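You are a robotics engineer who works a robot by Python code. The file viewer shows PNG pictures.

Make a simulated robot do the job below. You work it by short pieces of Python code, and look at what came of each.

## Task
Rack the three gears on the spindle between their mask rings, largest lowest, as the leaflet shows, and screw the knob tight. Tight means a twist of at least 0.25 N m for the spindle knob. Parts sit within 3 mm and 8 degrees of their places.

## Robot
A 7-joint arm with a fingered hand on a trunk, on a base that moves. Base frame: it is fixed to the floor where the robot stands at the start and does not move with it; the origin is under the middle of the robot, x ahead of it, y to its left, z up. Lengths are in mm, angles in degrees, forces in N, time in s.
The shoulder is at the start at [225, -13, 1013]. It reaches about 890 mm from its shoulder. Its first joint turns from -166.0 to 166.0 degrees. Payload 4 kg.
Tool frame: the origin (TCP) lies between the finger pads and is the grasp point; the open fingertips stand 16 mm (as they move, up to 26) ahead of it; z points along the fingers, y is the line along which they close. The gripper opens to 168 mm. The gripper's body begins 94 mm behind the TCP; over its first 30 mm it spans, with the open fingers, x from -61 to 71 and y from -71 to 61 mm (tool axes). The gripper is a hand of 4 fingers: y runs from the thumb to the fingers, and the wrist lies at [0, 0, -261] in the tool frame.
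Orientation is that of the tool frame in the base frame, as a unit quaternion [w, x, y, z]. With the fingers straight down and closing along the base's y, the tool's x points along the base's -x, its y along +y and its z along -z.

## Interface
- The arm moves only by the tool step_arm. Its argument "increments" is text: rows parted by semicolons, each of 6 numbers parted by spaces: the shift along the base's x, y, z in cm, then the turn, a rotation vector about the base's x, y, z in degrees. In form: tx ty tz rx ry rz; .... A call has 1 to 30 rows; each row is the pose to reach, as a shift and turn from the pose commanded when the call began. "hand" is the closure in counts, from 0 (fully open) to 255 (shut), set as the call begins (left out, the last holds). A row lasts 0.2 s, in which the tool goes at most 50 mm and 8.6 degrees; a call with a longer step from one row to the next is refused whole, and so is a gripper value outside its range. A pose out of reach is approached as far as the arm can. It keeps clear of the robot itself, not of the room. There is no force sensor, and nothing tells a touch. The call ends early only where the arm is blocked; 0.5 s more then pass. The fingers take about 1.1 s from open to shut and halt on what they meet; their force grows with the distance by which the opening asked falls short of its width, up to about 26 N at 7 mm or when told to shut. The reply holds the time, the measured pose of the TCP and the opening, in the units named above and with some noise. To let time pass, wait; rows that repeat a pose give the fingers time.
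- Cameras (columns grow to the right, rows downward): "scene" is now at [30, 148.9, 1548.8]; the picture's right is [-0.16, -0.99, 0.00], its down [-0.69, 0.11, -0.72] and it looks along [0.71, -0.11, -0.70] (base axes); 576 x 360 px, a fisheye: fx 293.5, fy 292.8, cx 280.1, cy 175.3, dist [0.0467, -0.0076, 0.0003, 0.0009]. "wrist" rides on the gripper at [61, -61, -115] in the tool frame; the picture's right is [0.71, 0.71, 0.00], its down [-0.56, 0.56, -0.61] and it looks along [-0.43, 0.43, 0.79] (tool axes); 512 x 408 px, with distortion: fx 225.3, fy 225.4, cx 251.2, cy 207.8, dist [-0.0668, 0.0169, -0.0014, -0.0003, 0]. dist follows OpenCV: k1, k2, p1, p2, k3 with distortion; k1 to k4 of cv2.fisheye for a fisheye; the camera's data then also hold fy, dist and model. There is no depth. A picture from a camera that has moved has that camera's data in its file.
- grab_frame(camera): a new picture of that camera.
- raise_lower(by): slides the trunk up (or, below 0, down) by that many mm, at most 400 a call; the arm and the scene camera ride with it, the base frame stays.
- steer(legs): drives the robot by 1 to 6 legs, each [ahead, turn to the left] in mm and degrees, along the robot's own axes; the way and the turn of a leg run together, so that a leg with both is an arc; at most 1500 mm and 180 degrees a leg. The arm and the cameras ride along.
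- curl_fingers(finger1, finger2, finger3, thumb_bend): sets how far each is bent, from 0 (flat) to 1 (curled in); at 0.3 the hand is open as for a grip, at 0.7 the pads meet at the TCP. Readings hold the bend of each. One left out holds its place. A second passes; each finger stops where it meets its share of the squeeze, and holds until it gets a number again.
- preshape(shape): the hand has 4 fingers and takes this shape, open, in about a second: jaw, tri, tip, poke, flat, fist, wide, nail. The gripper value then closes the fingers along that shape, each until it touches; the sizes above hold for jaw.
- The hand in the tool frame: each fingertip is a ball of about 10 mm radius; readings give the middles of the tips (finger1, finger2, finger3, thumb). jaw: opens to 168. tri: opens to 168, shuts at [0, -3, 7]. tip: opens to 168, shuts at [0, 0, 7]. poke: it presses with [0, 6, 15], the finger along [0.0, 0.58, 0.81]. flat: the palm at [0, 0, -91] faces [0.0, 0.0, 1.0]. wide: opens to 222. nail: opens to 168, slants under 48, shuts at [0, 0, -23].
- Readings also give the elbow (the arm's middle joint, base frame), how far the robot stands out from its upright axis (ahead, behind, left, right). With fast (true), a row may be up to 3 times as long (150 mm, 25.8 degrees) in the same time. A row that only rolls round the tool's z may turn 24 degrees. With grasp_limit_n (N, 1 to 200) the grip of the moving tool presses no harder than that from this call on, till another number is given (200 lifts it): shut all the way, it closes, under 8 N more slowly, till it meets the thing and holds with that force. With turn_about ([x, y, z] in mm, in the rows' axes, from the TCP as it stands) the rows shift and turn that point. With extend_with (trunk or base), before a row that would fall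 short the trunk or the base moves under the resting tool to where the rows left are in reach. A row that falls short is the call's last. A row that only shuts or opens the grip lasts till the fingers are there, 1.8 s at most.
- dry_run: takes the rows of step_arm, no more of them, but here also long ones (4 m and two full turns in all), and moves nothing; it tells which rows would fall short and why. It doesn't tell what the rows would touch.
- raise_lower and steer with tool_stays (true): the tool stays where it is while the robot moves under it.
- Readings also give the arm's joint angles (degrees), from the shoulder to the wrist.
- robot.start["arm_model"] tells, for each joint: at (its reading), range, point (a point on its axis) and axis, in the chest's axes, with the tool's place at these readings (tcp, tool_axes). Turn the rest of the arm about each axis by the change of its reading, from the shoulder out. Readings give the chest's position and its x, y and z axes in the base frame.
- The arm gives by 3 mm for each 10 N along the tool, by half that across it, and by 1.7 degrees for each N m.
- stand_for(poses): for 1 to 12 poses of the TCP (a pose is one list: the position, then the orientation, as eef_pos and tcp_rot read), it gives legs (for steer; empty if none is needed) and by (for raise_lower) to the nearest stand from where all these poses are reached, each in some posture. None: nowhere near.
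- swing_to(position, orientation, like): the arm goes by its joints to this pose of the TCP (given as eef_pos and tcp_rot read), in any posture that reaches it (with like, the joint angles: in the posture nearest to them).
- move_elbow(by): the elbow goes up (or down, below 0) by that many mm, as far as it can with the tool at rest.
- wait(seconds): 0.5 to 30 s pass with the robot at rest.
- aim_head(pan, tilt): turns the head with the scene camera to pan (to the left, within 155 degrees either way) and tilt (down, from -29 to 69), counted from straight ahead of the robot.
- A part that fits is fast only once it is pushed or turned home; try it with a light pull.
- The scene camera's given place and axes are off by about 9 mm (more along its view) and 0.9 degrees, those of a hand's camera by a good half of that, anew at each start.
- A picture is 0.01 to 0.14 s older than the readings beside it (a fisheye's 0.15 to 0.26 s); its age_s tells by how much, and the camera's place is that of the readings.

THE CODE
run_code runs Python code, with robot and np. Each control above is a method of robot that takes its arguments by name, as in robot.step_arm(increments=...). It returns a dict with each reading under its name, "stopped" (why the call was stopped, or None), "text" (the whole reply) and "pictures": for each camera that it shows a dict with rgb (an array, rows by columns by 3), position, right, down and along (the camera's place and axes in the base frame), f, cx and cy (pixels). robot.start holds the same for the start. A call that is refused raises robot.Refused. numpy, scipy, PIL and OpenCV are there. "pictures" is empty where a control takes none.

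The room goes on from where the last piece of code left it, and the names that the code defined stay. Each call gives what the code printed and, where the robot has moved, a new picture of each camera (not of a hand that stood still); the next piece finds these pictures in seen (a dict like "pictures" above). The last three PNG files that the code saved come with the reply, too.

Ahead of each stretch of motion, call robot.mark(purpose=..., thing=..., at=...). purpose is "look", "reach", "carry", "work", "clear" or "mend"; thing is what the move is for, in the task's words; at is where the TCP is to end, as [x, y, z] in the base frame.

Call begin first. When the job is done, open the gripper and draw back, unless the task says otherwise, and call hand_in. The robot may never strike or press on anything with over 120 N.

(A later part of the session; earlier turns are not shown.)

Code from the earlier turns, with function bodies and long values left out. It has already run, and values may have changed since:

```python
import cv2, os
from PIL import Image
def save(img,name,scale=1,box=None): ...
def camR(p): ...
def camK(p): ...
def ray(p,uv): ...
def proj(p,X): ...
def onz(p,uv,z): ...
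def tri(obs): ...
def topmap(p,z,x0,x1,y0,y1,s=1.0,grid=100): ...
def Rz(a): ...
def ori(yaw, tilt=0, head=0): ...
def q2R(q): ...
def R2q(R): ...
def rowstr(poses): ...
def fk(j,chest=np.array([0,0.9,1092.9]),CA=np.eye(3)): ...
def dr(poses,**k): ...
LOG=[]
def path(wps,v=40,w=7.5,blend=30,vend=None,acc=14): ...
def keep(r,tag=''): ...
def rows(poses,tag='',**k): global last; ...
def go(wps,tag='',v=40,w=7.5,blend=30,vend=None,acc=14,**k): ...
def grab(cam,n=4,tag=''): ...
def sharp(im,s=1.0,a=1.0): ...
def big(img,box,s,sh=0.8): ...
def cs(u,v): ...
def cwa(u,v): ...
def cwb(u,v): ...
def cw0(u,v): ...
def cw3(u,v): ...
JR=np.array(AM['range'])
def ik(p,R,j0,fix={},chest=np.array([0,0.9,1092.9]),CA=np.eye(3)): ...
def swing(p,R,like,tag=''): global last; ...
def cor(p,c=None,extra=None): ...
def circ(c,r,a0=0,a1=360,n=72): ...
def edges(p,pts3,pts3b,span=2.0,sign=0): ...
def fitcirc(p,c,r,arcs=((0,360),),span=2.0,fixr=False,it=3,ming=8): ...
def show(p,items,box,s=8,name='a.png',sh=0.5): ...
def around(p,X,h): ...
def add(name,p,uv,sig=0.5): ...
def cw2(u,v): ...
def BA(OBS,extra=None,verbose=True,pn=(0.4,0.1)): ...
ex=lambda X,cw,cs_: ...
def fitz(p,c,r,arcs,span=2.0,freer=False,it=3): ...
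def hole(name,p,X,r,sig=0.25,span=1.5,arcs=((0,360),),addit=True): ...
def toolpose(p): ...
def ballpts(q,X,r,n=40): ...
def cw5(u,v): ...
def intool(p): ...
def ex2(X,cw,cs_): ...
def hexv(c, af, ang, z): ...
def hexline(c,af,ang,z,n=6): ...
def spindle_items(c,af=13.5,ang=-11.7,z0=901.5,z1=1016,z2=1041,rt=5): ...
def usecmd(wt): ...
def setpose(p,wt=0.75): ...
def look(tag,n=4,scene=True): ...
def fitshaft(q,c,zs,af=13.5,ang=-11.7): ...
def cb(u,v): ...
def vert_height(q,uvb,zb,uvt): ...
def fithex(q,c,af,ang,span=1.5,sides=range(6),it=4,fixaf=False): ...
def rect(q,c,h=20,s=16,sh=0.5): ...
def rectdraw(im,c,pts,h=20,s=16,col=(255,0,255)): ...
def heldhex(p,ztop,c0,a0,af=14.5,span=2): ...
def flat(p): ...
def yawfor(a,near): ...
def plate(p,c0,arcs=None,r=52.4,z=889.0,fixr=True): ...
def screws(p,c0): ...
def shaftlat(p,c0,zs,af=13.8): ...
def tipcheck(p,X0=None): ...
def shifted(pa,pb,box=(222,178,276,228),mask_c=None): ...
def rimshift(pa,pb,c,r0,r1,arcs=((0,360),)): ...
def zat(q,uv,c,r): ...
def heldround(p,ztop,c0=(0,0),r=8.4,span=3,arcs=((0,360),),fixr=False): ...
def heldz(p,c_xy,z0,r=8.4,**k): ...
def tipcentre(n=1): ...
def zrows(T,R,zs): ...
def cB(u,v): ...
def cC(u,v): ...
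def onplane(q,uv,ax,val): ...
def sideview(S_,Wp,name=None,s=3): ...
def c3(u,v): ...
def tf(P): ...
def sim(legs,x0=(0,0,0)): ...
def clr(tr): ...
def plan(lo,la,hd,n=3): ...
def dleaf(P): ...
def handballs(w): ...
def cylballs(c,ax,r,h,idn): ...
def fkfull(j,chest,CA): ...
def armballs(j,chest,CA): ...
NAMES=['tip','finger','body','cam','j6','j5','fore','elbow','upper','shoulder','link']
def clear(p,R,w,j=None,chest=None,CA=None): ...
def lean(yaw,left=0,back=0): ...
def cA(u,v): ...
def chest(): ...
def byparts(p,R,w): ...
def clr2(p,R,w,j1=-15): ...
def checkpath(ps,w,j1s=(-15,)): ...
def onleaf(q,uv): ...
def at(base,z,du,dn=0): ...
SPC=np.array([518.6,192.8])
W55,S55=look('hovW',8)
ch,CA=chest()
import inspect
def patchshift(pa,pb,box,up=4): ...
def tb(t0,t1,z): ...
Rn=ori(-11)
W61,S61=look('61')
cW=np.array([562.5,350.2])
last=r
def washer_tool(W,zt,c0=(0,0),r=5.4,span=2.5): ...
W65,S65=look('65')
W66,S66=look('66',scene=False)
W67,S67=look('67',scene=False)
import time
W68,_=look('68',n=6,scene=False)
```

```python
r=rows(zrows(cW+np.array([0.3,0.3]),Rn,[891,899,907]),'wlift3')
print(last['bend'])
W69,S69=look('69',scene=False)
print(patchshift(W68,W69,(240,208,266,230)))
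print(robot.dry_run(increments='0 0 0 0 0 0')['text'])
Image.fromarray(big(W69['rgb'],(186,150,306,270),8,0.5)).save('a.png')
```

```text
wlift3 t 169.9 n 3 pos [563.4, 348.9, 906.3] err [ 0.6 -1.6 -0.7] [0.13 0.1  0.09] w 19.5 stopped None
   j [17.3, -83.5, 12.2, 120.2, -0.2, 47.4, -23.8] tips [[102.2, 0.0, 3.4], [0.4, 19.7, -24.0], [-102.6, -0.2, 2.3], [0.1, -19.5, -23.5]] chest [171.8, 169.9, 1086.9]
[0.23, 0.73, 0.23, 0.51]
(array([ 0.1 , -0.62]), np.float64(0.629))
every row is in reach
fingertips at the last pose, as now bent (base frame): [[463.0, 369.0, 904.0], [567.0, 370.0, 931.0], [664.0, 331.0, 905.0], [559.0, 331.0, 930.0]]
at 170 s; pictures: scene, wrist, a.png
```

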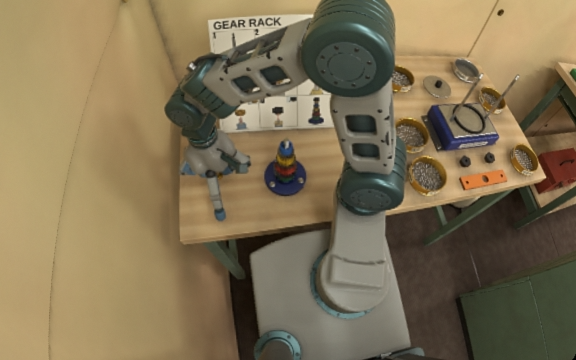

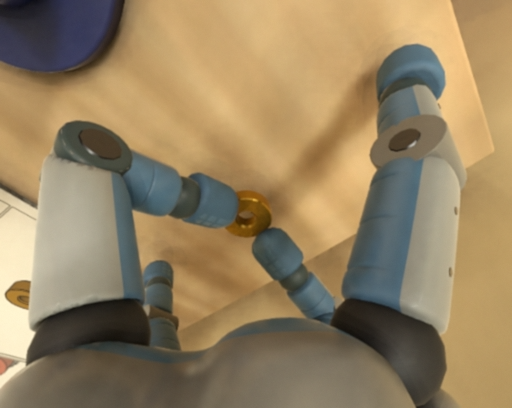

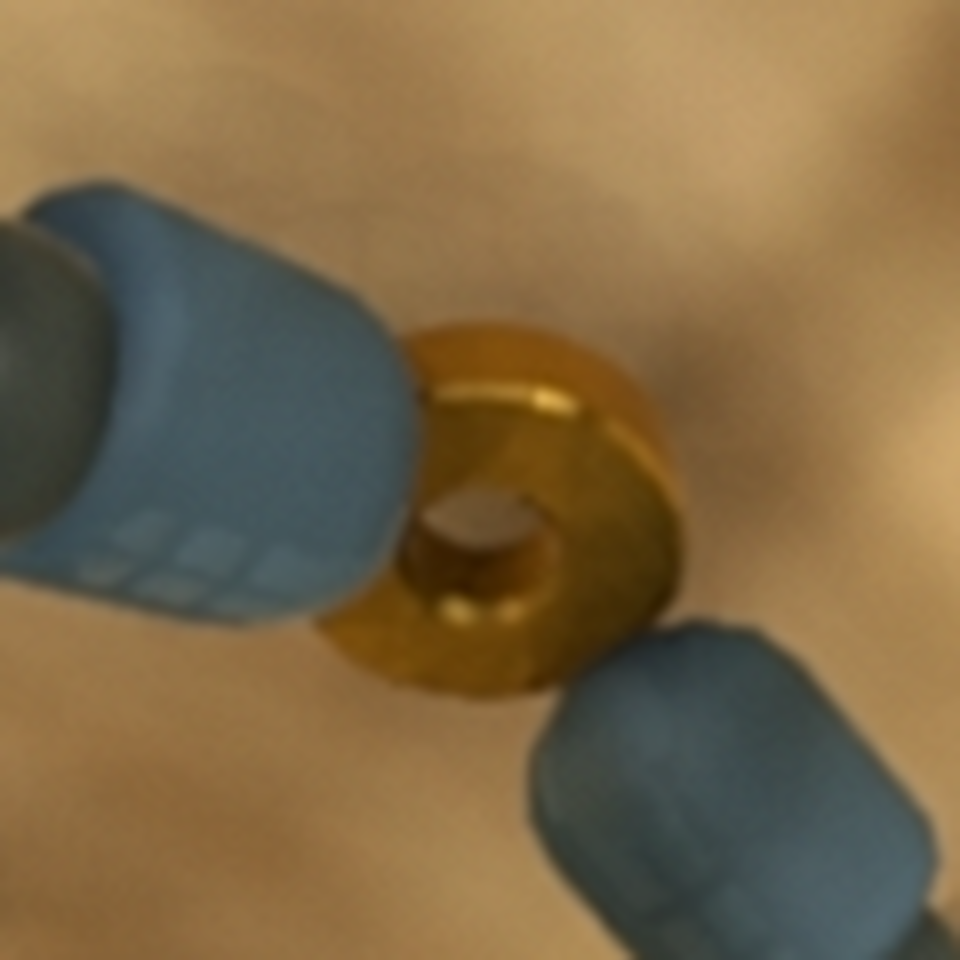

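```python
def nailballs(sp=(102,3),rt=20):
    B=[]
    for k,a in enumerate(np.radians([0,90,180,270])):
        e=np.array([np.cos(a),np.sin(a),0]);z=np.array([0,0,1.])
        if k%2==0: tip=e*sp[0]+z*sp[1];kn=e*(39+(sp[0]-39)*.62)-z*55
        else: tip=e*rt-z*23;kn=e*(62+rt*.6)-z*58
        ba=e*39-z*98
        for t in np.linspace(0,1,7):B.append((*(tip+t*(kn-tip)),9.5 if t==0 else 12,0));B.append((*(kn+t*(ba-kn)),13,1))
    H=handballs(40);return np.vstack([B,H[H[:,4]>=2]])
def selfclr(H,p,R,j):
    A=np.array(armballs(j,ch,CA));A=A[A[:,4]>=8];P=H[:,:3]@R.T+p
    D=np.linalg.norm(P[:,None]-A[None,:,:3],axis=2)-H[:,3:4]-A[None,:,3];i,k=np.unravel_index(D.argmin(),D.shape)
    return int(D.min()),NAMES[int(H[i,4])],NAMES[int(A[k,4])]
for z in (1055,1015):
  for j1 in (17,0,-15,-30):
    for yaw in (-11,-30,-45,-60):
        j,e=ik(np.r_[SPC,z],ori(yaw),[j1,-60,0,120,0,60,0],{0:j1,4:0},ch,CA)
        print(z,j1,yaw,np.round(j),round(e,1),selfclr(nailballs((125,-13),31),np.r_[SPC,z],ori(yaw),j))
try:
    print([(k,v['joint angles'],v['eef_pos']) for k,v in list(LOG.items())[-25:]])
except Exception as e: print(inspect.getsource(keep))
```

```text
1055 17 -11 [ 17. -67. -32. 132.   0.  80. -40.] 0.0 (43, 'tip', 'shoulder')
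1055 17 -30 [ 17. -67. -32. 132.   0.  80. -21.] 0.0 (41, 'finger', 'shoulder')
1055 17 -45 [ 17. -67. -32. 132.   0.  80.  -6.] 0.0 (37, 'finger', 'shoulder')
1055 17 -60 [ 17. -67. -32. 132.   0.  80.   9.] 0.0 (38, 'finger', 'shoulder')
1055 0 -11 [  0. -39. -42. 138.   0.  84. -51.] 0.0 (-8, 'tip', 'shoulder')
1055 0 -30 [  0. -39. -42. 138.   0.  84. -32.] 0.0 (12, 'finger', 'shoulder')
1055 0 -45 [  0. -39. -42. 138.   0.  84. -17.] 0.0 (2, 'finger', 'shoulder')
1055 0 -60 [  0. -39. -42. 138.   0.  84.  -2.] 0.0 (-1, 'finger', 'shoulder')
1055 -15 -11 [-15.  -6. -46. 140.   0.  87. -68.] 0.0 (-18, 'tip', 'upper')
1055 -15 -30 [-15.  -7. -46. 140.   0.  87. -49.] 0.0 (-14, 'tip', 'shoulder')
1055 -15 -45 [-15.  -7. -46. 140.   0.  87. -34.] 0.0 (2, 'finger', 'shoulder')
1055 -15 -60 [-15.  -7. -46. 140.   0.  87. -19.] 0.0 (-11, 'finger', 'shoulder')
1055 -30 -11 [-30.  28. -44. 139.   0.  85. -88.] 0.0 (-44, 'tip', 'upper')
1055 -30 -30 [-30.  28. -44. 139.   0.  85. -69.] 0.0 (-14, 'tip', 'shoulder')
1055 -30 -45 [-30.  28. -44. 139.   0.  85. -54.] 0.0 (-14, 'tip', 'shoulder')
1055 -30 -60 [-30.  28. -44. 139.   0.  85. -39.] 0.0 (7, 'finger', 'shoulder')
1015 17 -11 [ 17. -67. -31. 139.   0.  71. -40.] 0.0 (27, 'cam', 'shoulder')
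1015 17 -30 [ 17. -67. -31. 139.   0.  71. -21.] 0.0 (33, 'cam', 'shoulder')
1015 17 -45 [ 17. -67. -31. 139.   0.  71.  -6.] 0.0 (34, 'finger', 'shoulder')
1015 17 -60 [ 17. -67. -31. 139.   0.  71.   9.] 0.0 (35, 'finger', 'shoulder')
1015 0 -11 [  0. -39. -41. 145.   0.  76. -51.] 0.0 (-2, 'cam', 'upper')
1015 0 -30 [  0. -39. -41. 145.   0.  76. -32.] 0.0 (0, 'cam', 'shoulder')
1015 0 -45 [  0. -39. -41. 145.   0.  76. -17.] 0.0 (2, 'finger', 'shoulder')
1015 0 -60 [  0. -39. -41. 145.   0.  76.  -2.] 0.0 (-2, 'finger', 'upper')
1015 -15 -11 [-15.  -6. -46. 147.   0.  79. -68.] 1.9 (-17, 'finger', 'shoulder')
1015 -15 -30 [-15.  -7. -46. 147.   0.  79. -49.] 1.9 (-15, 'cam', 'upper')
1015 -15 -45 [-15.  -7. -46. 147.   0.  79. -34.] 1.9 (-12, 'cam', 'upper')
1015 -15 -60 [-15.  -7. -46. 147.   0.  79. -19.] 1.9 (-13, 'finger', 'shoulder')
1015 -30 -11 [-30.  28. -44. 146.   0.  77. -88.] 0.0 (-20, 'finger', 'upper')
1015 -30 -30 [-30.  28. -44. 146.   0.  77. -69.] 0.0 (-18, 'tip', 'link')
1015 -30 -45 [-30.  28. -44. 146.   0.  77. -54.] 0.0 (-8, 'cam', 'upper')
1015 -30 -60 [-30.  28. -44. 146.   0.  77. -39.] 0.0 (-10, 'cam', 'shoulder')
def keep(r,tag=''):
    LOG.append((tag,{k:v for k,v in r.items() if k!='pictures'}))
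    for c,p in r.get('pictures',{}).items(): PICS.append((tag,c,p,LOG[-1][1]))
at 170 s; pictures: none, as the robot has not moved
```

```python
for tag,v in LOG:
    if 'joint angles' in v and np.hypot(v['eef_pos'][0]-518,v['eef_pos'][1]-193)<15: print(tag,v['eef_pos'],v['joint angles'],v['width'],v['chest position'])
q=flat(W69)
# washer fit: hole rim + outer far silhouette, level, for several heights
for zt in (13,14,15,16):
    c,rr,e,u=fitcirc(q,np.r_[0,0,zt],14.8,span=3,arcs=((-35,35),(125,165)),fixr=False)
    print(zt,c,round(rr,2),round(e,2))
def washer_items(c,h=7.3):
    return [circ(c,14.0,0,360,48),circ(c,6.1,0,360,24),(circ(c-[0,0,0.8],14.9,-70,160,30),(255,255,0)),(circ(c-[0,0,h-0.5],14.7,150,300,20),(0,255,255)),(circ(c-[0,0,h-0.8],5.3,-30,120,10),(0,255,0))]
a=show(flat(W65),washer_items(np.array([0.22,0.04,16.6])),(216,185,280,249),10,None)
b=show(q,washer_items(np.array([0.2,-0.2,14.0])),(216,185,280,249),10,None)
Image.fromarray(np.hstack([a,b])).save('a.png')
```

```text
hovS [517.8, 190.5, 1105.6] [13.7, -51.7, 11.6, 81.0, 0.5, 87.4, -7.3] 45.0 [0.1, 0.8, 1092.9]
tipG [517.7, 192.8, 1044.0] [16.0, -54.7, 13.3, 90.8, 0.1, 75.9, -6.3] 45.0 [0.1, 0.9, 1092.9]
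shG [518.6, 191.9, 1026.3] [16.6, -55.3, 14.2, 93.1, 0.0, 72.6, -6.2] 45.0 [0.0, 1.0, 1092.9]
lowG [517.9, 193.9, 956.2] [17.8, -56.9, 19.4, 100.4, 0.0, 60.2, -5.8] 44.2 [0.0, 0.8, 1092.9]
relG [518.0, 194.0, 956.4] [17.8, -56.9, 19.3, 100.4, 0.0, 60.2, -5.8] 84.6 [0.0, 0.9, 1092.9]
hovSL [517.7, 190.2, 1072.3] [18.2, -57.5, 13.9, 84.6, 1.2, 81.8, -28.2] 49.5 [0.2, 1.1, 1093.1]
tipL [516.8, 192.5, 1042.0] [19.6, -58.9, 14.9, 89.1, -0.1, 76.0, -27.7] 49.5 [0.2, 1.0, 1093.1]
shL [516.7, 191.6, 1025.8] [20.1, -59.7, 15.6, 91.4, 0.0, 73.1, -27.5] 49.6 [0.0, 0.6, 1093.1]
lowL [515.7, 191.9, 956.0] [21.6, -61.5, 20.6, 98.8, 0.0, 60.7, -27.2] 50.8 [0.0, 0.7, 1093.1]
relL [516.7, 192.2, 956.8] [21.5, -61.4, 20.7, 98.5, 0.0, 60.6, -27.3] 72.8 [0.1, 0.9, 1093.1]
hovSR [519.5, 193.4, 1070.7] [15.0, -53.4, 12.7, 86.5, 0.0, 80.8, -28.7] 39.2 [1.5, 0.5, 1093.2]
shR [518.8, 193.6, 1029.1] [19.1, -58.3, 15.8, 90.6, -0.3, 73.7, -27.8] 40.0 [1.1, 0.4, 1092.7]
lowR [519.2, 192.3, 958.4] [20.8, -60.3, 20.7, 98.3, -0.1, 60.9, -27.5] 40.3 [1.2, 0.4, 1092.8]
upR [519.7, 192.0, 1084.8] [15.3, -53.6, 12.5, 83.9, -0.2, 83.6, -28.6] 60.8 [1.5, 0.5, 1092.7]
head [519.6, 191.9, 1084.9] [15.3, -53.7, 12.5, 83.9, -0.1, 83.5, -28.7] 60.8 [1.4, 0.5, 1092.7]
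drive1 [518.6, 193.9, 1085.0] [23.0, -64.2, -19.9, 118.1, 0.1, 81.8, -37.2] 60.8 [120.4, 180.6, 1093.1]
drive2 [516.8, 194.2, 1084.8] [20.2, -71.2, -30.1, 125.7, 0.2, 84.5, -27.5] 60.8 [173.3, 170.9, 1092.6]
hovSM [516.7, 194.6, 1069.8] [17.3, -66.9, -31.6, 129.4, -0.5, 82.5, -6.9] 42.6 [172.1, 170.5, 1093.1]
tipM [519.3, 195.0, 1041.9] [14.6, -70.9, -30.7, 134.5, 10.2, 78.0, -10.9] 42.6 [172.2, 170.6, 1093.1]
shM [518.1, 193.3, 1029.8] [14.8, -70.4, -30.7, 137.1, 8.3, 75.3, -9.8] 42.6 [172.2, 170.8, 1093.1]
lowM [518.2, 193.1, 973.2] [23.7, -79.8, -20.2, 141.4, 4.3, 60.6, -4.9] 42.6 [172.2, 170.7, 1093.1]
relM [518.2, 193.1, 973.1] [23.7, -79.7, -20.2, 141.4, 4.3, 60.6, -5.0] 58.2 [172.2, 170.6, 1093.0]
hovSY [519.3, 192.3, 1072.6] [27.3, -78.6, -25.3, 124.5, -0.7, 80.9, -5.3] 27.6 [171.0, 171.1, 1092.1]
shY [519.4, 192.3, 1034.7] [27.3, -79.0, -24.1, 131.5, -0.3, 72.8, -5.2] 27.2 [171.0, 171.1, 1092.1]
lowY [519.1, 193.9, 994.2] [27.0, -78.8, -21.8, 137.8, -0.2, 64.2, -5.3] 27.3 [171.0, 171.0, 1092.1]
relY [519.1, 194.0, 994.0] [27.1, -78.8, -21.8, 137.8, -0.2, 64.1, -5.3] 48.9 [171.1, 171.1, 1092.1]
hovSS [516.4, 193.1, 1069.8] [30.6, -83.9, -23.5, 123.7, 1.2, 80.0, -5.4] 30.5 [171.9, 170.6, 1089.6]
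shS [517.2, 193.6, 1030.0] [30.9, -83.9, -21.9, 130.4, 0.8, 71.6, -5.2] 30.1 [171.9, 170.6, 1089.6]
lowS [518.7, 192.2, 1005.3] [30.9, -83.8, -20.5, 134.3, 0.5, 66.3, -5.1] 30.3 [171.7, 170.5, 1089.7]
relS [517.3, 192.7, 1004.2] [30.9, -83.8, -20.4, 134.4, 0.6, 66.1, -5.1] 40.7 [171.9, 170.6, 1089.5]
hovSB [518.2, 193.3, 1070.3] [29.7, -82.1, -23.8, 123.8, 0.2, 80.2, -14.9] 23.6 [171.8, 170.5, 1089.5]
lowB [519.0, 192.8, 1023.5] [29.9, -82.3, -22.0, 131.9, 0.1, 70.2, -14.7] 23.6 [171.9, 170.7, 1089.5]
relB [518.7, 192.4, 1023.9] [29.9, -82.3, -22.0, 131.9, 0.1, 70.3, -14.7] 41.5 [171.9, 170.6, 1089.5]
13 [ 0.83  1.57 13.  ] 14.75 0.1
14 [ 0.18  0.9  14.  ] 14.62 0.11
15 [-0.43  0.37 15.  ] 14.46 0.1
16 [-1.08 -0.29 16.  ] 14.34 0.1
at 170 s; pictures: a.png
```

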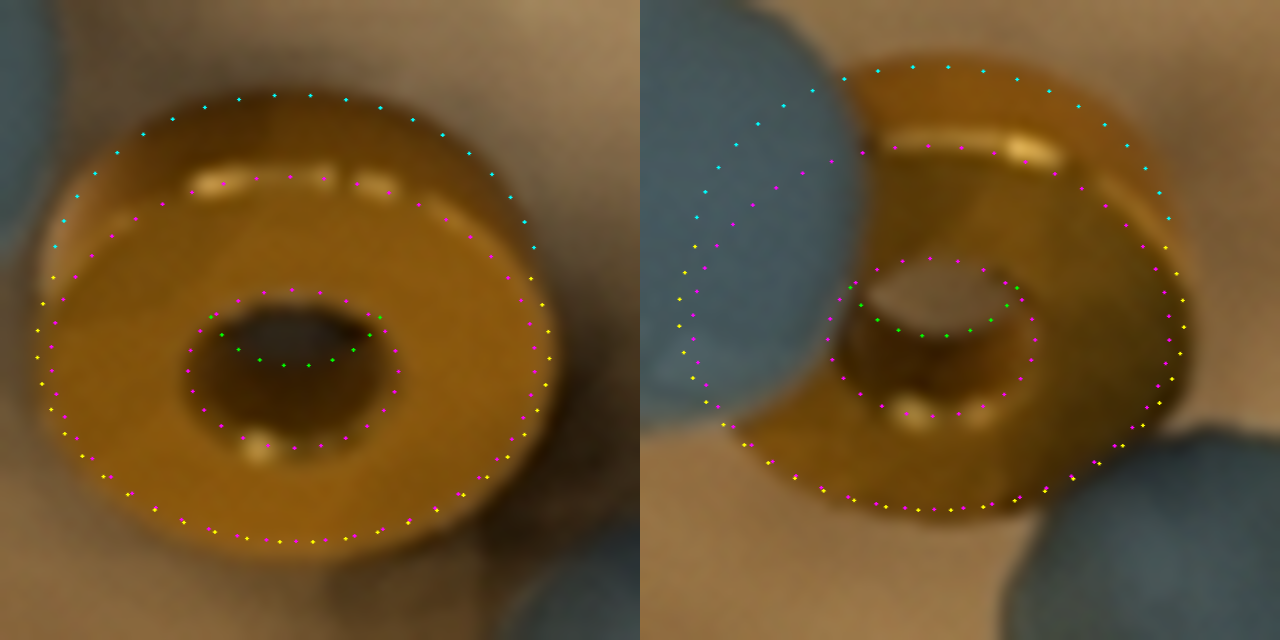

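```python
Rs=ori(-28)
wp=[(np.array([560,341,1000.]),ori(-14)),(np.array([547,293,1069.]),ori(-20)),(np.array([518.3,193.0,1071.]),Rs)]
ps=path(wp,v=30,w=5,blend=35,acc=7)
print(len(ps),dr(ps))
H=nailballs()
def spclr(H,p,R):
    P=H[:,:3]@R.T+p;zc=np.clip(P[:,2],880,1044);rs=np.where(P[:,2]-H[:,3]<1000,27,np.where(P[:,2]-H[:,3]<1022,16,6))
    return (np.linalg.norm(P-np.c_[np.tile(SPC,(len(P),1)),zc],axis=1)-H[:,3]-rs).min()
print(min(spclr(H,p,R) for p,R in ps))
robot.mark(purpose='carry',thing='brass washer',at=[518.3,193.0,1018])
r=rows(ps,'hovSW')
W70,S70=look('70',n=6)
print(patchshift(W69,W70,(252,212,268,226)))
Image.fromarray(big(W70['rgb'],(186,130,306,250),8,0.5)).save('a.png')
```

```text
13 every row is in reach
34.272467967495956
hovSW t 173.0 n 13 pos [518.5, 194.1, 1071.9] err [0.2 1.1 0.9] [-0.22  0.06  0.12] w 19.5 stopped None
   j [36.2, -89.1, -19.3, 119.9, 0.4, 79.8, -20.5] tips [[102.2, 0.0, 3.4], [0.8, 19.2, -22.7], [-102.3, 0.7, 3.0], [0.1, -19.5, -23.5]] chest [171.7, 170.4, 1088.9]
(array([1.64, 0.22]), np.float64(0.864))
at 173 s; pictures: scene, wrist, a.png
```

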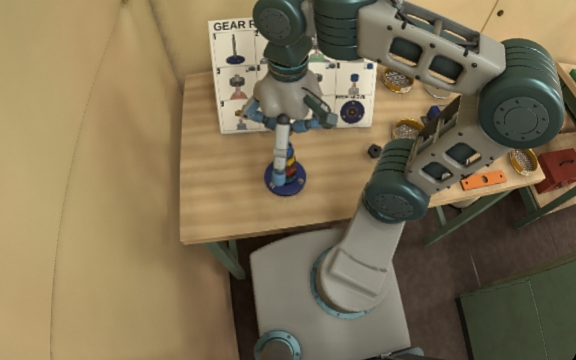

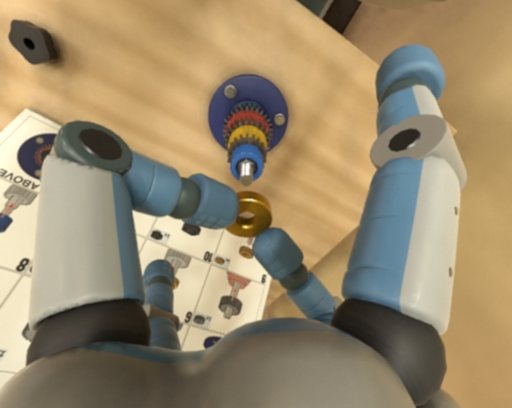

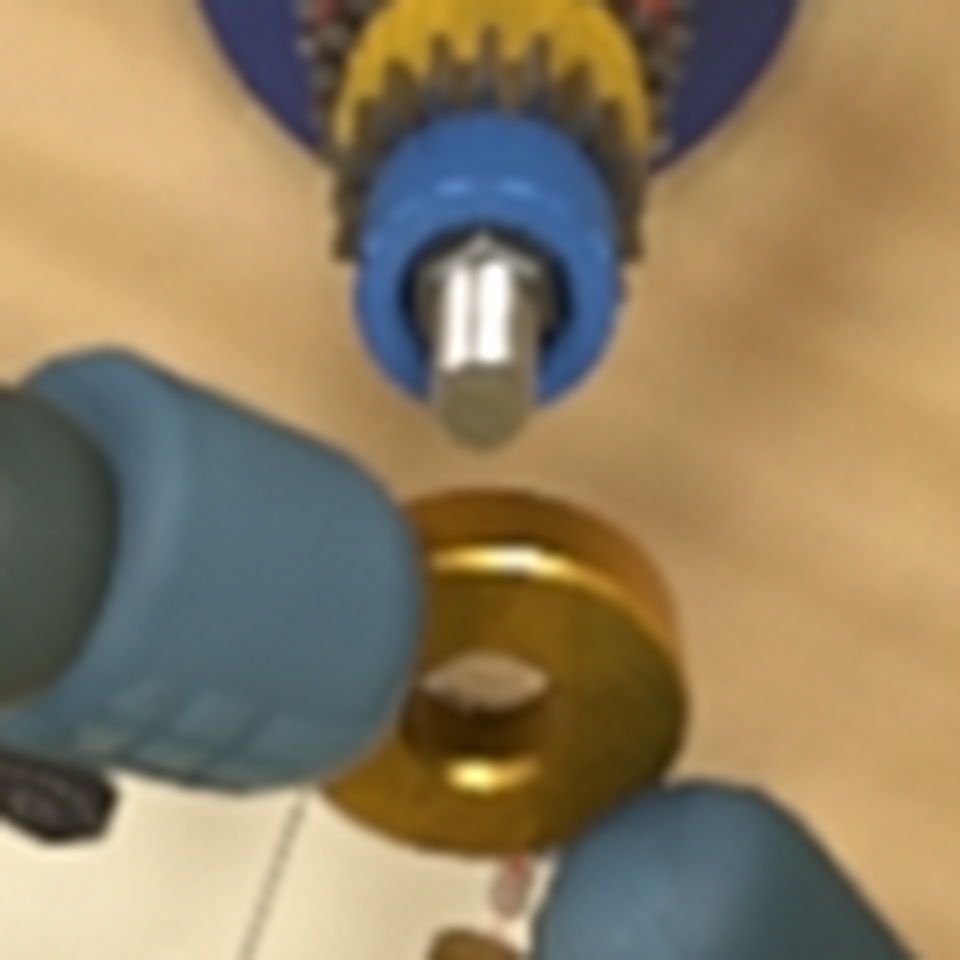

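```python
print('tip',tipcheck(W70)[:3])
print('plate',plate(W70,SPC,r=51.6)[:3])
q=flat(W70)
for zt in (14,14.5,15,15.5):
    c,rr,e,u=fitcirc(q,np.r_[0,0,zt],14.8,span=3,arcs=((-35,35),(105,165)),fixr=False)
    print(zt,c,round(rr,2),round(e,2))
for dz in (-26.0,-26.7,-27.4):
    c,rr,e,u=fitcirc(q,np.r_[0,0,dz],4.17,span=3,fixr=False);print('tip in flat',c,round(rr,2),round(e,2))
# reference: same outline fit on the table picture W65, where the hole fit gave (0.22,0.04,16.6)
c,rr,e,u=fitcirc(flat(W65),np.r_[0,0,16.6],14.8,span=3,arcs=((-35,35),(105,165)),fixr=False);print('ref',c,rr,e)
tips=np.array([v['fingertips'] for t,v in LOG[-2:] if 'fingertips' in v]);print(tips.mean(0))
a=show(q,washer_items(np.array([0.2,0.2,14.3]))+[circ(np.array([0,0,-26.7]),4.17,0,360,16)],(206,160,286,245),11,'a.png')
```

```text
tip (array([ 516.81,  192.48, 1044.3 ]), np.float64(4.664153681383756), np.float64(0.17384876674545868))
plate (array([518.66, 192.73, 889.  ]), 51.6, np.float64(0.06272613158571261))
14 [-0.16  0.62 14.  ] 14.93 0.07
14.5 [-0.46  0.3  14.5 ] 14.87 0.08
15 [-0.77  0.06 15.  ] 14.77 0.07
15.5 [-1.08 -0.25 15.5 ] 14.69 0.06
tip in flat [ -1.48  -1.52 -26.  ] 4.62 0.2
tip in flat [ -1.16  -1.24 -26.7 ] 4.64 0.21
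tip in flat [ -0.85  -0.95 -27.4 ] 4.67 0.21
ref [ 0.39  0.37 16.6 ] 15.115550982850895 0.09209202689135854
[[ 102.2     0.      3.4 ]
 [   0.6    19.45  -23.35]
 [-102.45    0.25    2.65]
 [   0.1   -19.5   -23.5 ]]
at 173 s; pictures: a.png
```

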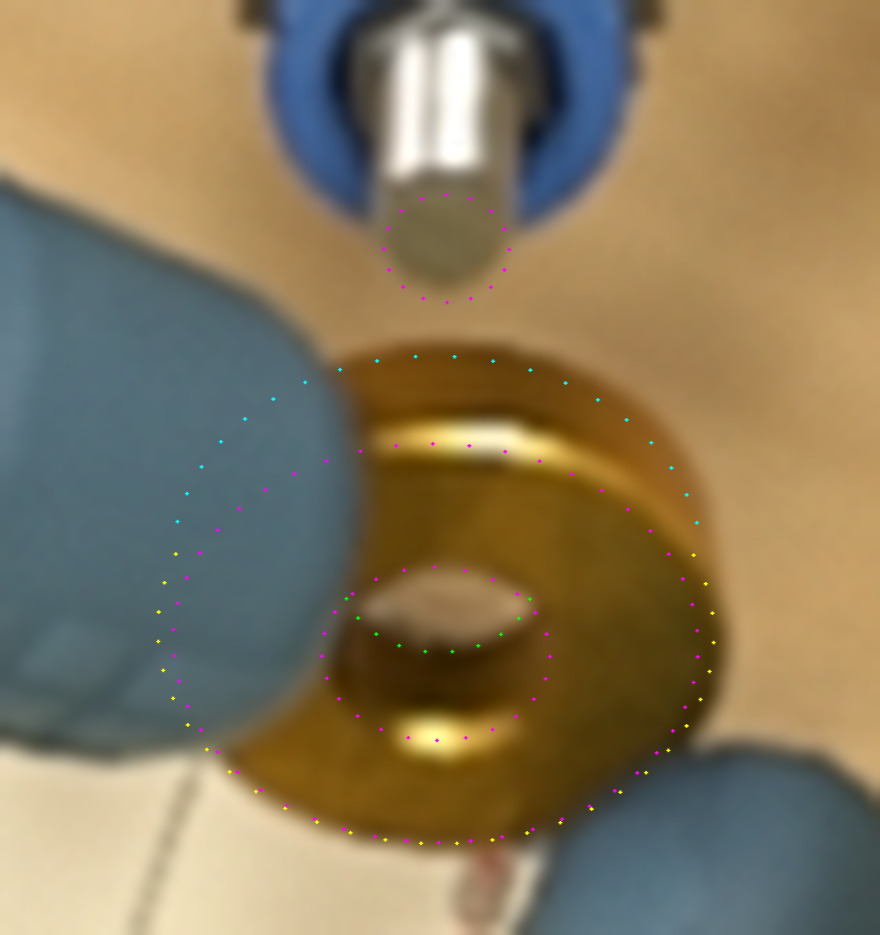

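```python
Tw=np.array([518.05,192.5])
r=rows(zrows(Tw,Rs,[1064,1054,1045,1040,1037,1034.5]),'tipW')
W71,S71=look('71',n=6,scene=False)
Image.fromarray(np.hstack([big(W['rgb'],(211,165,281,245),9,0.5) for W in (W70,W71)])).save('a.png')
print('plate',plate(W71,SPC,r=51.6)[:3])
c,rr,e,u=fitcirc(flat(W71),np.r_[0,0,14.5],14.8,span=3,arcs=((-35,35),(105,165)),fixr=False);print(c,rr,e)
```

```text
tipW t 174.7 n 6 pos [518.0, 193.2, 1034.8] err [-0.05  0.7   0.3 ] [-0.22  0.06  0.23] w 19.1 stopped None
   j [36.7, -89.5, -18.0, 126.2, 0.3, 72.2, -20.6] tips [[102.2, 0.0, 3.4], [0.8, 19.2, -22.7], [-102.3, 0.7, 3.0], [0.1, -19.5, -23.5]] chest [171.6, 170.3, 1088.9]
plate (array([517.86, 193.54, 889.  ]), 51.6, np.float64(0.1105167295705698))
[-0.46  0.19 14.5 ] 14.890872841387939 0.09032495968181387
at 175 s; pictures: scene, wrist, a.png
```

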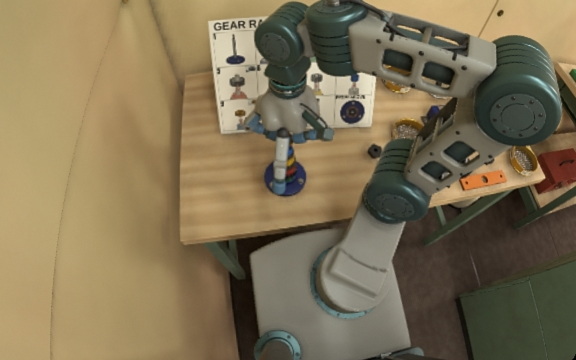

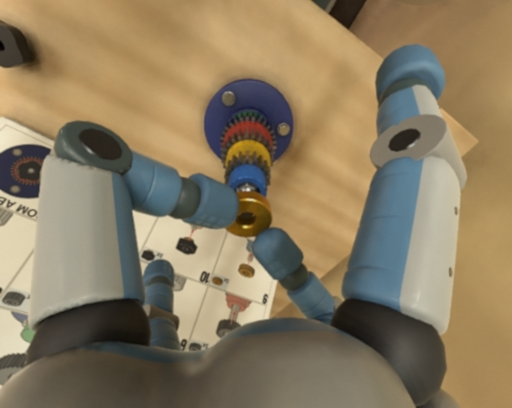

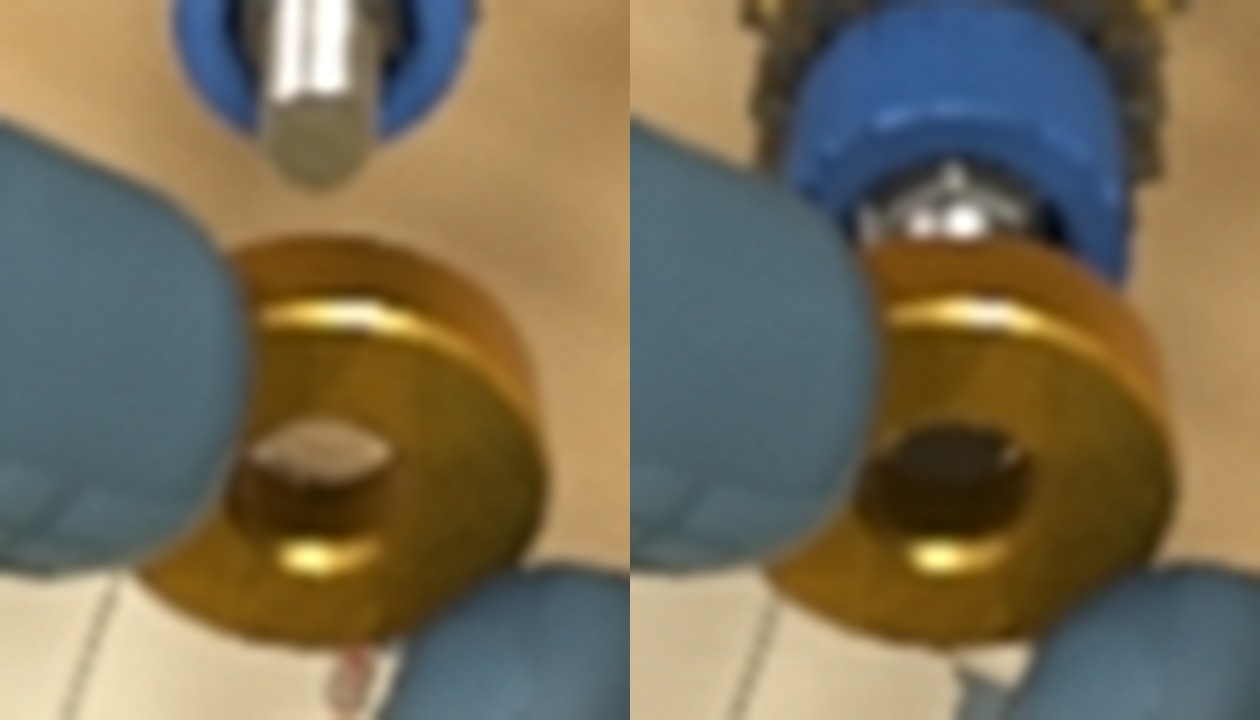

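```python
r=rows(zrows(Tw+np.array([0,0.2]),Rs,[1031,1026,1021,1017.5,1015.0]),'lowW')
W72,S72=look('72',n=6,scene=True)
Image.fromarray(np.hstack([big(W['rgb'],(211,165,281,245),9,0.5) for W in (W71,W72)])).save('a.png')
c,rr,e,u=fitcirc(flat(W72),np.r_[0,0,14.5],14.8,span=3,arcs=((-35,35),(105,165)),fixr=False);print(c,rr,e)
```

```text
lowW t 175.8 n 5 pos [518.2, 192.7, 1014.9] err [ 0.15  0.   -0.1 ] [-0.22  0.06  0.12] w 19.5 stopped None
   j [36.6, -89.5, -16.8, 129.0, 0.3, 68.1, -20.5] tips [[102.2, 0.0, 3.4], [0.0, 19.1, -24.5], [-102.3, 0.7, 3.0], [0.1, -19.5, -23.5]] chest [171.3, 170.2, 1089.0]
[ 0.23  0.42 14.5 ] 15.033677886355274 0.2105085895861709
at 176 s; pictures: scene, wrist, a.png
```

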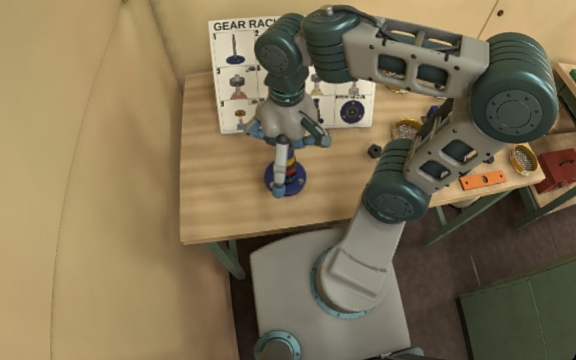

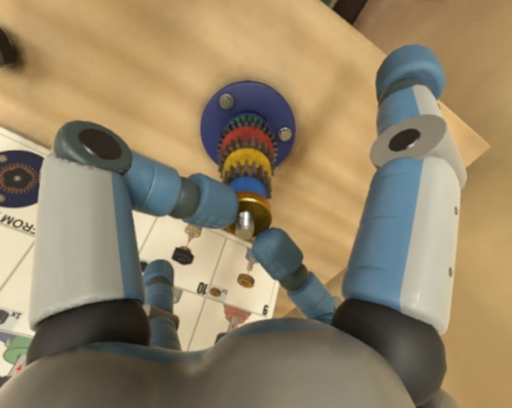

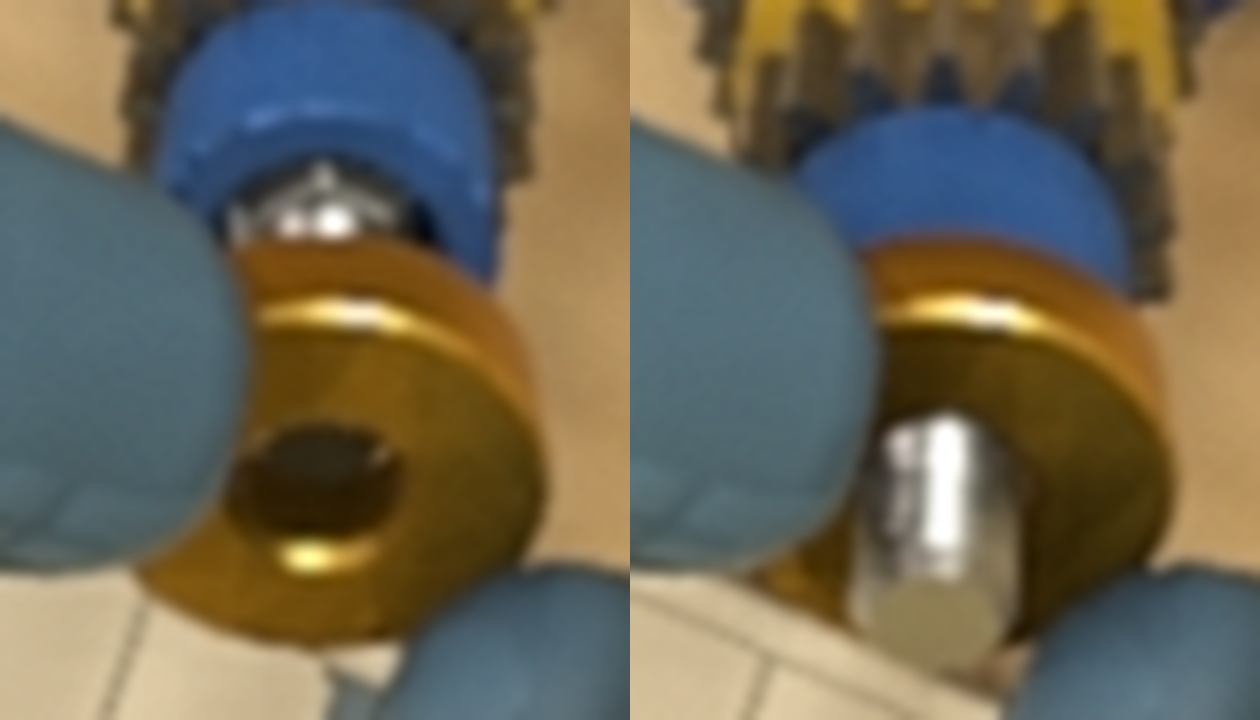

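```python
a=big(W71['rgb'],(130,215,275,300),7,0.6)[::-1,::-1]
Image.fromarray(np.ascontiguousarray(a)).save('a.png')
q=cor(W70);K0=np.array([505.6,-54.7,901.6]);uv=np.ravel(proj(q,K0));print(uv)
Image.fromarray(np.hstack([big(W70['rgb'],(0,10,70,80),10,0.6),cv2.resize(rect(q,K0,35,10),(700,700))])).save('b.png')
```

```text
[28.6  43.73]
at 176 s; pictures: a.png, b.png
```

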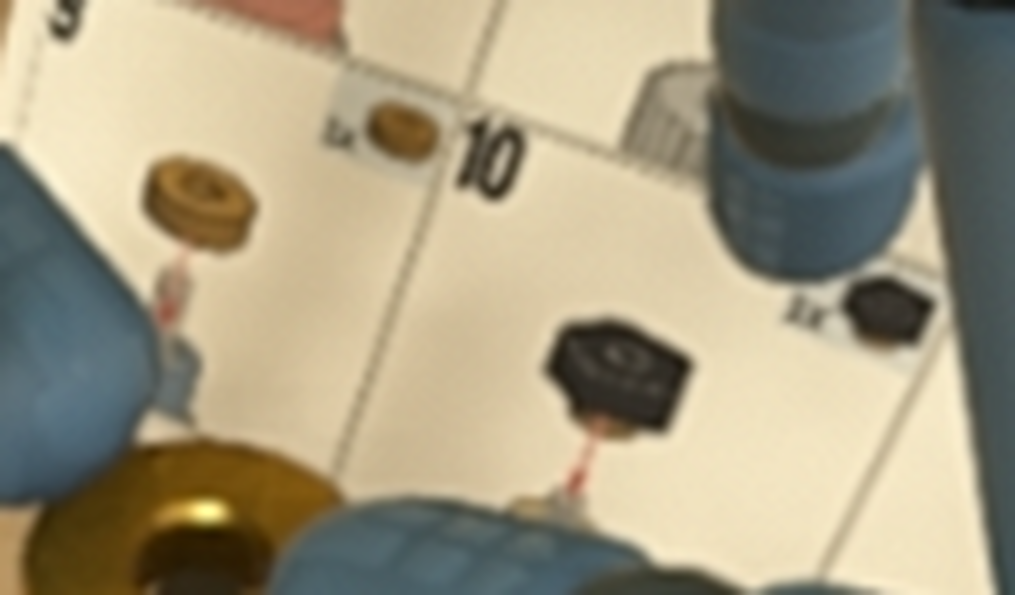

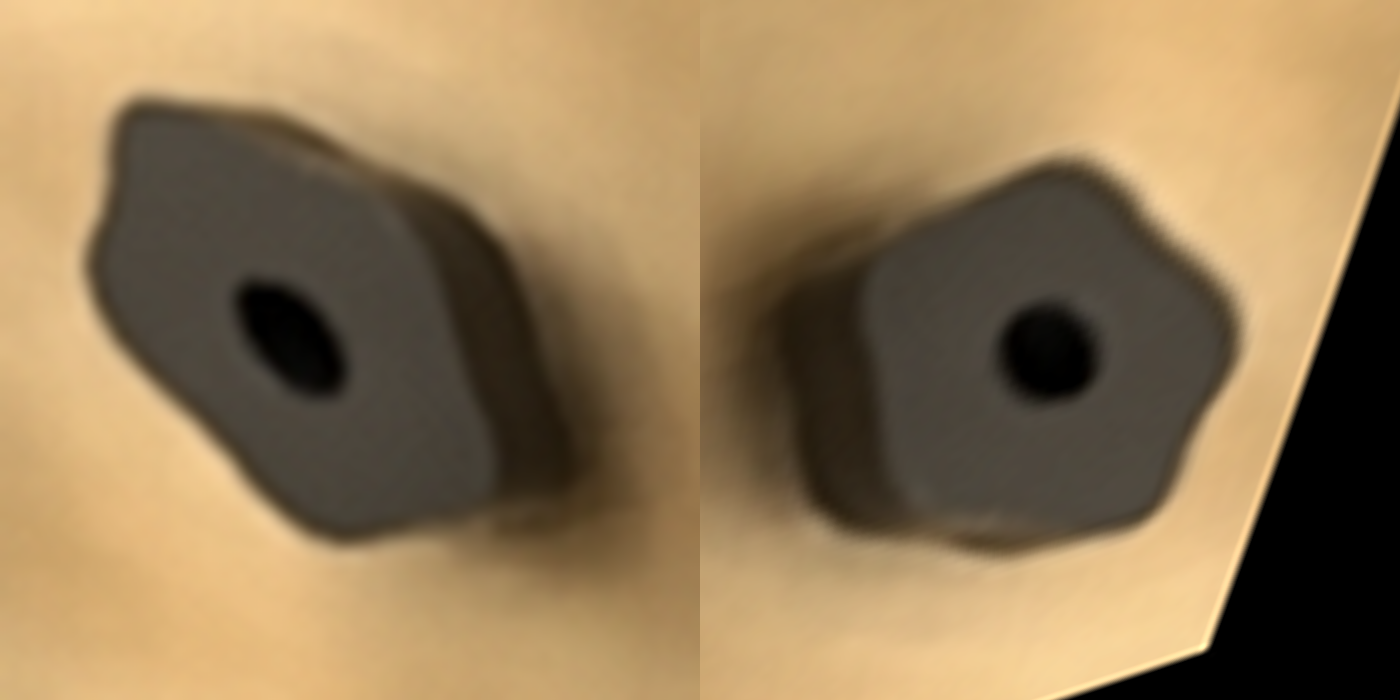

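```python
robot.mark(purpose='clear',thing='brass washer',at=[518.0,192.7,1072])
Tq=Tw+np.array([0,0.2])
r=rows(zrows(Tq,Rs,[1015,1015,1019,1032,1050,1065,1072]),'relW',hand=190,grasp_limit_n=15)
r=robot.preshape(shape='jaw');last=r;keep(r,'jaw');print(r['text'])
W73,S73=look('73',n=6)
Image.fromarray(big(W73['rgb'],(196,65,301,200),8,0.5)).save('a.png')
Image.fromarray(big(S73['rgb'],(330,60,560,220),5,0.5)).save('s.png')
```

```text
relW t 178.2 n 7 pos [518.7, 190.3, 1072.3] err [ 0.65 -2.4   0.3 ] [-0.11  0.03  0.23] w 43.9 stopped None
   j [35.5, -88.1, -20.1, 120.3, 0.4, 79.9, -21.0] tips [[124.1, -0.1, -13.2], [0.5, 30.8, -24.0], [-123.7, 0.4, -12.7], [0.4, -31.1, -22.5]] chest [171.6, 170.3, 1088.9]
time: 179.1
eef_pos: [518.7, 190.3, 1072.0]
tcp_rot: [0.0, 0.24, 0.971, -0.002]
width: 167.4
shape: jaw
bend: [0.29, 0.32, 0.29, 0.3]
fingertips: [[94.4, 0.1, 7.0], [0.2, 88.5, 7.8], [-94.1, -0.1, 7.8], [0.4, -93.4, 6.8]]
joint angles: [35.5, -88.2, -20.0, 120.3, 0.5, 79.8, -21.0]
elbow: [304.4, 4.3, 1349.3]
trunk travel left (down, up): [-573.0, 17.0]
robot x, y, heading: [175.0, 172.1, -10.9]
stands out: [441.0, 256.0, 267.0, 267.0]
chest position: [171.5, 170.3, 1088.9]
chest axes: [[0.9816, -0.1908, 0.0], [0.1908, 0.9816, 0.0], [0.0, 0.0, 1.0]]
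head pan, tilt: [-9.0, 62.0]
at 179 s; pictures: scene, wrist, a.png, s.png
```

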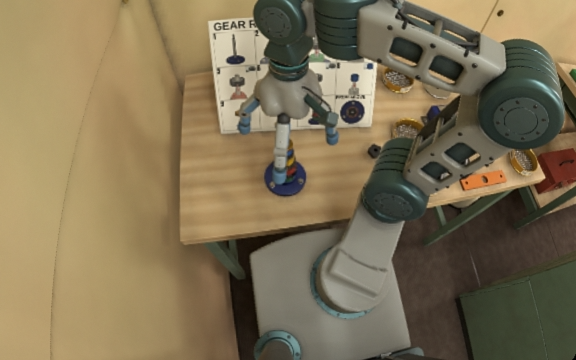

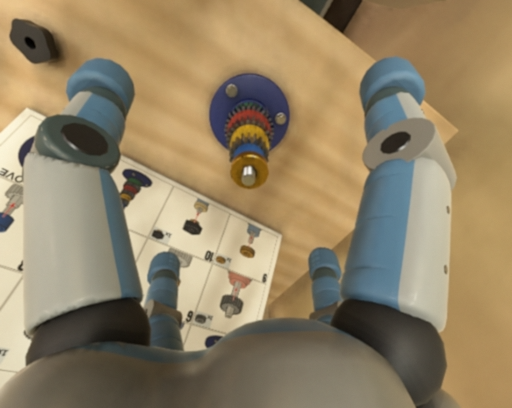

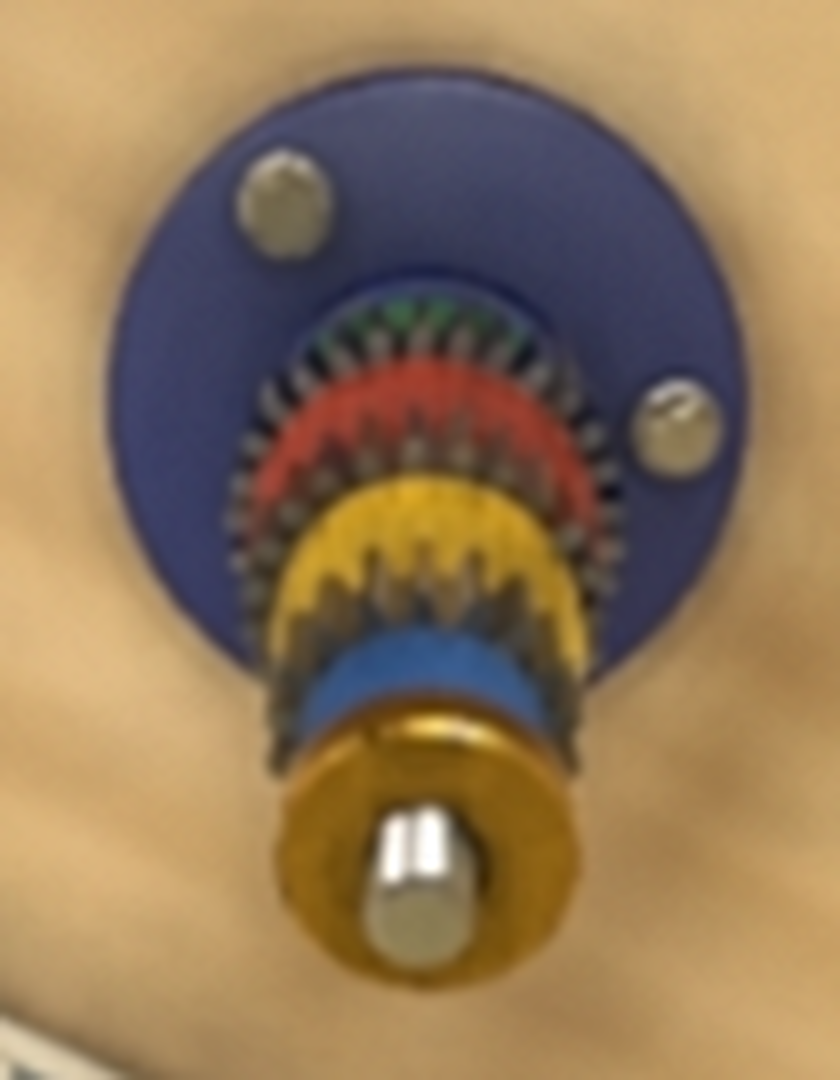

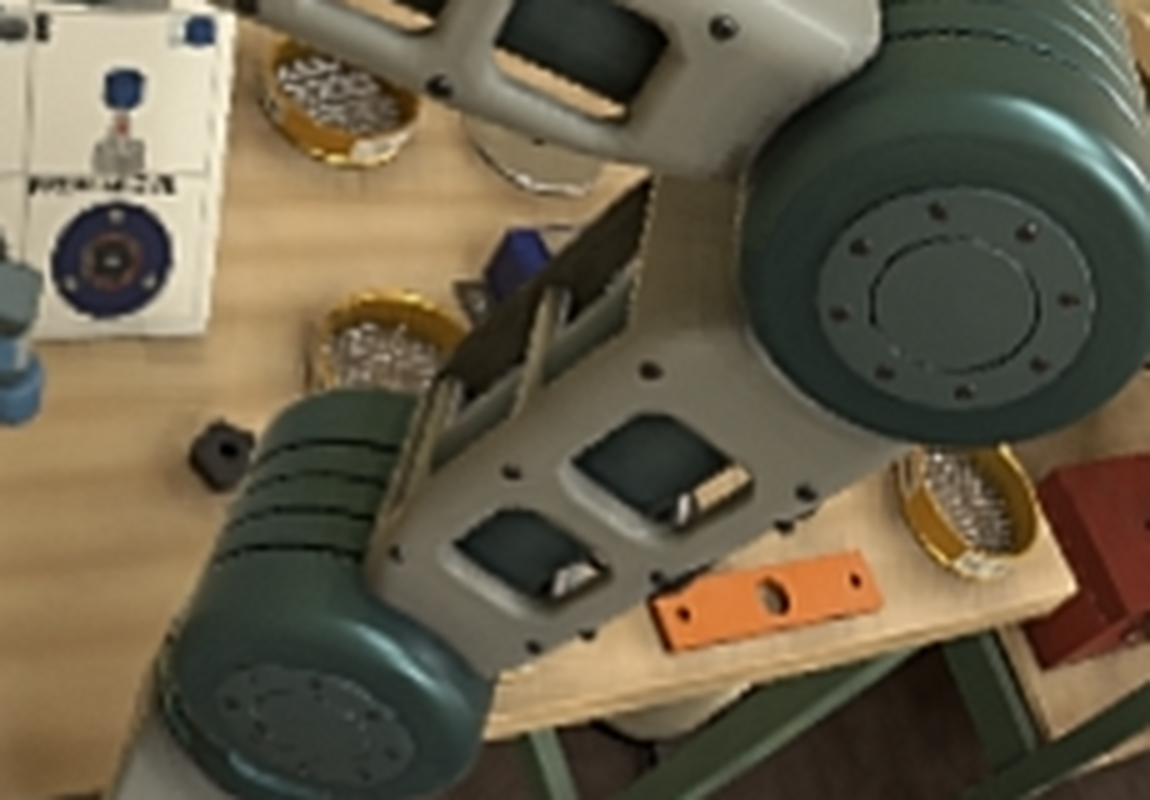

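```python
print(JR)
q=cor(W73)
for z in (1027.5,1029,1030.5):
    c,rr,e,u=fitcirc(q,np.r_[SPC,z],15.0,span=3,arcs=((-110,110),));print('washer',c,round(rr,2),round(e,2))
print('tip',tipcheck(W73)[:3],'plate',plate(W73,SPC,r=51.6)[:3])
for W in (W70,W73):
    c,rr,e,u=fitcirc(cor(W),K0,4.8,span=3);print('knob hole',c,round(rr,2),round(e,2))
qs=cor(S61)
Image.fromarray(np.ascontiguousarray(topmap(cor(S55),925,330,680,-330,50,2.6,50))).save('a.png')
HB=handballs(55)
for j1 in (40,20,0,-20,-40,-60):
  for z in (900,):
    j,e=ik(np.r_[K0[:2],z],ori(-28),[j1,-90 if j1>-15 else 0,0,120,0,50,0],{0:j1,4:0},ch,CA)
    print(j1,z,np.round(j),round(e,1),selfclr(HB,np.r_[K0[:2],z],ori(-28),j), np.round(fk(j,ch,CA)[2][3]))
```

```text
[[-164.  164.]
 [-135.  135.]
 [ -84.  118.]
 [   2.  147.]
 [ -84.   84.]
 [-115.  115.]
 [-172.  172.]]
washer [ 519.24  195.03 1027.5 ] 15.25 0.12
washer [ 518.44  194.79 1029.  ] 15.1 0.13
washer [ 517.65  194.59 1030.5 ] 14.93 0.13
tip (array([ 516.46,  193.37, 1044.3 ]), np.float64(4.956554763655956), np.float64(0.08782840774165868)) plate (array([517.94, 193.76, 889.  ]), 51.6, np.float64(0.08202807222226127))
knob hole [505.37 -54.42 901.6 ] 4.79 0.11
knob hole [504.83 -53.5  901.6 ] 4.79 0.15
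40 900 [ 40. -25.  -9. 147.   0.  44. -88.] 18.1 (54, 'finger', 'link') [ 331.   32. 1354.]
20 900 [  20.   13.   -9.  147.    0.   45. -106.] 22.4 (52, 'finger', 'link') [ 368.   78. 1354.]
0 900 [   0.   47.   -8.  147.    0.   41. -120.] 0.9 (90, 'finger', 'link') [ 394.  127. 1354.]
-20 900 [ -20.   74.    2.  136.    0.   42. -127.] 0.0 (146, 'finger', 'link') [ 414.  143. 1350.]
-40 900 [ -40.   95.   13.  122.    0.   45. -128.] 0.0 (203, 'finger', 'link') [ 414.  154. 1337.]
-60 900 [ -60.  113.   23.  107.    0.   50. -126.] 0.0 (229, 'body', 'upper') [ 399.  163. 1318.]
at 179 s; pictures: a.png
```

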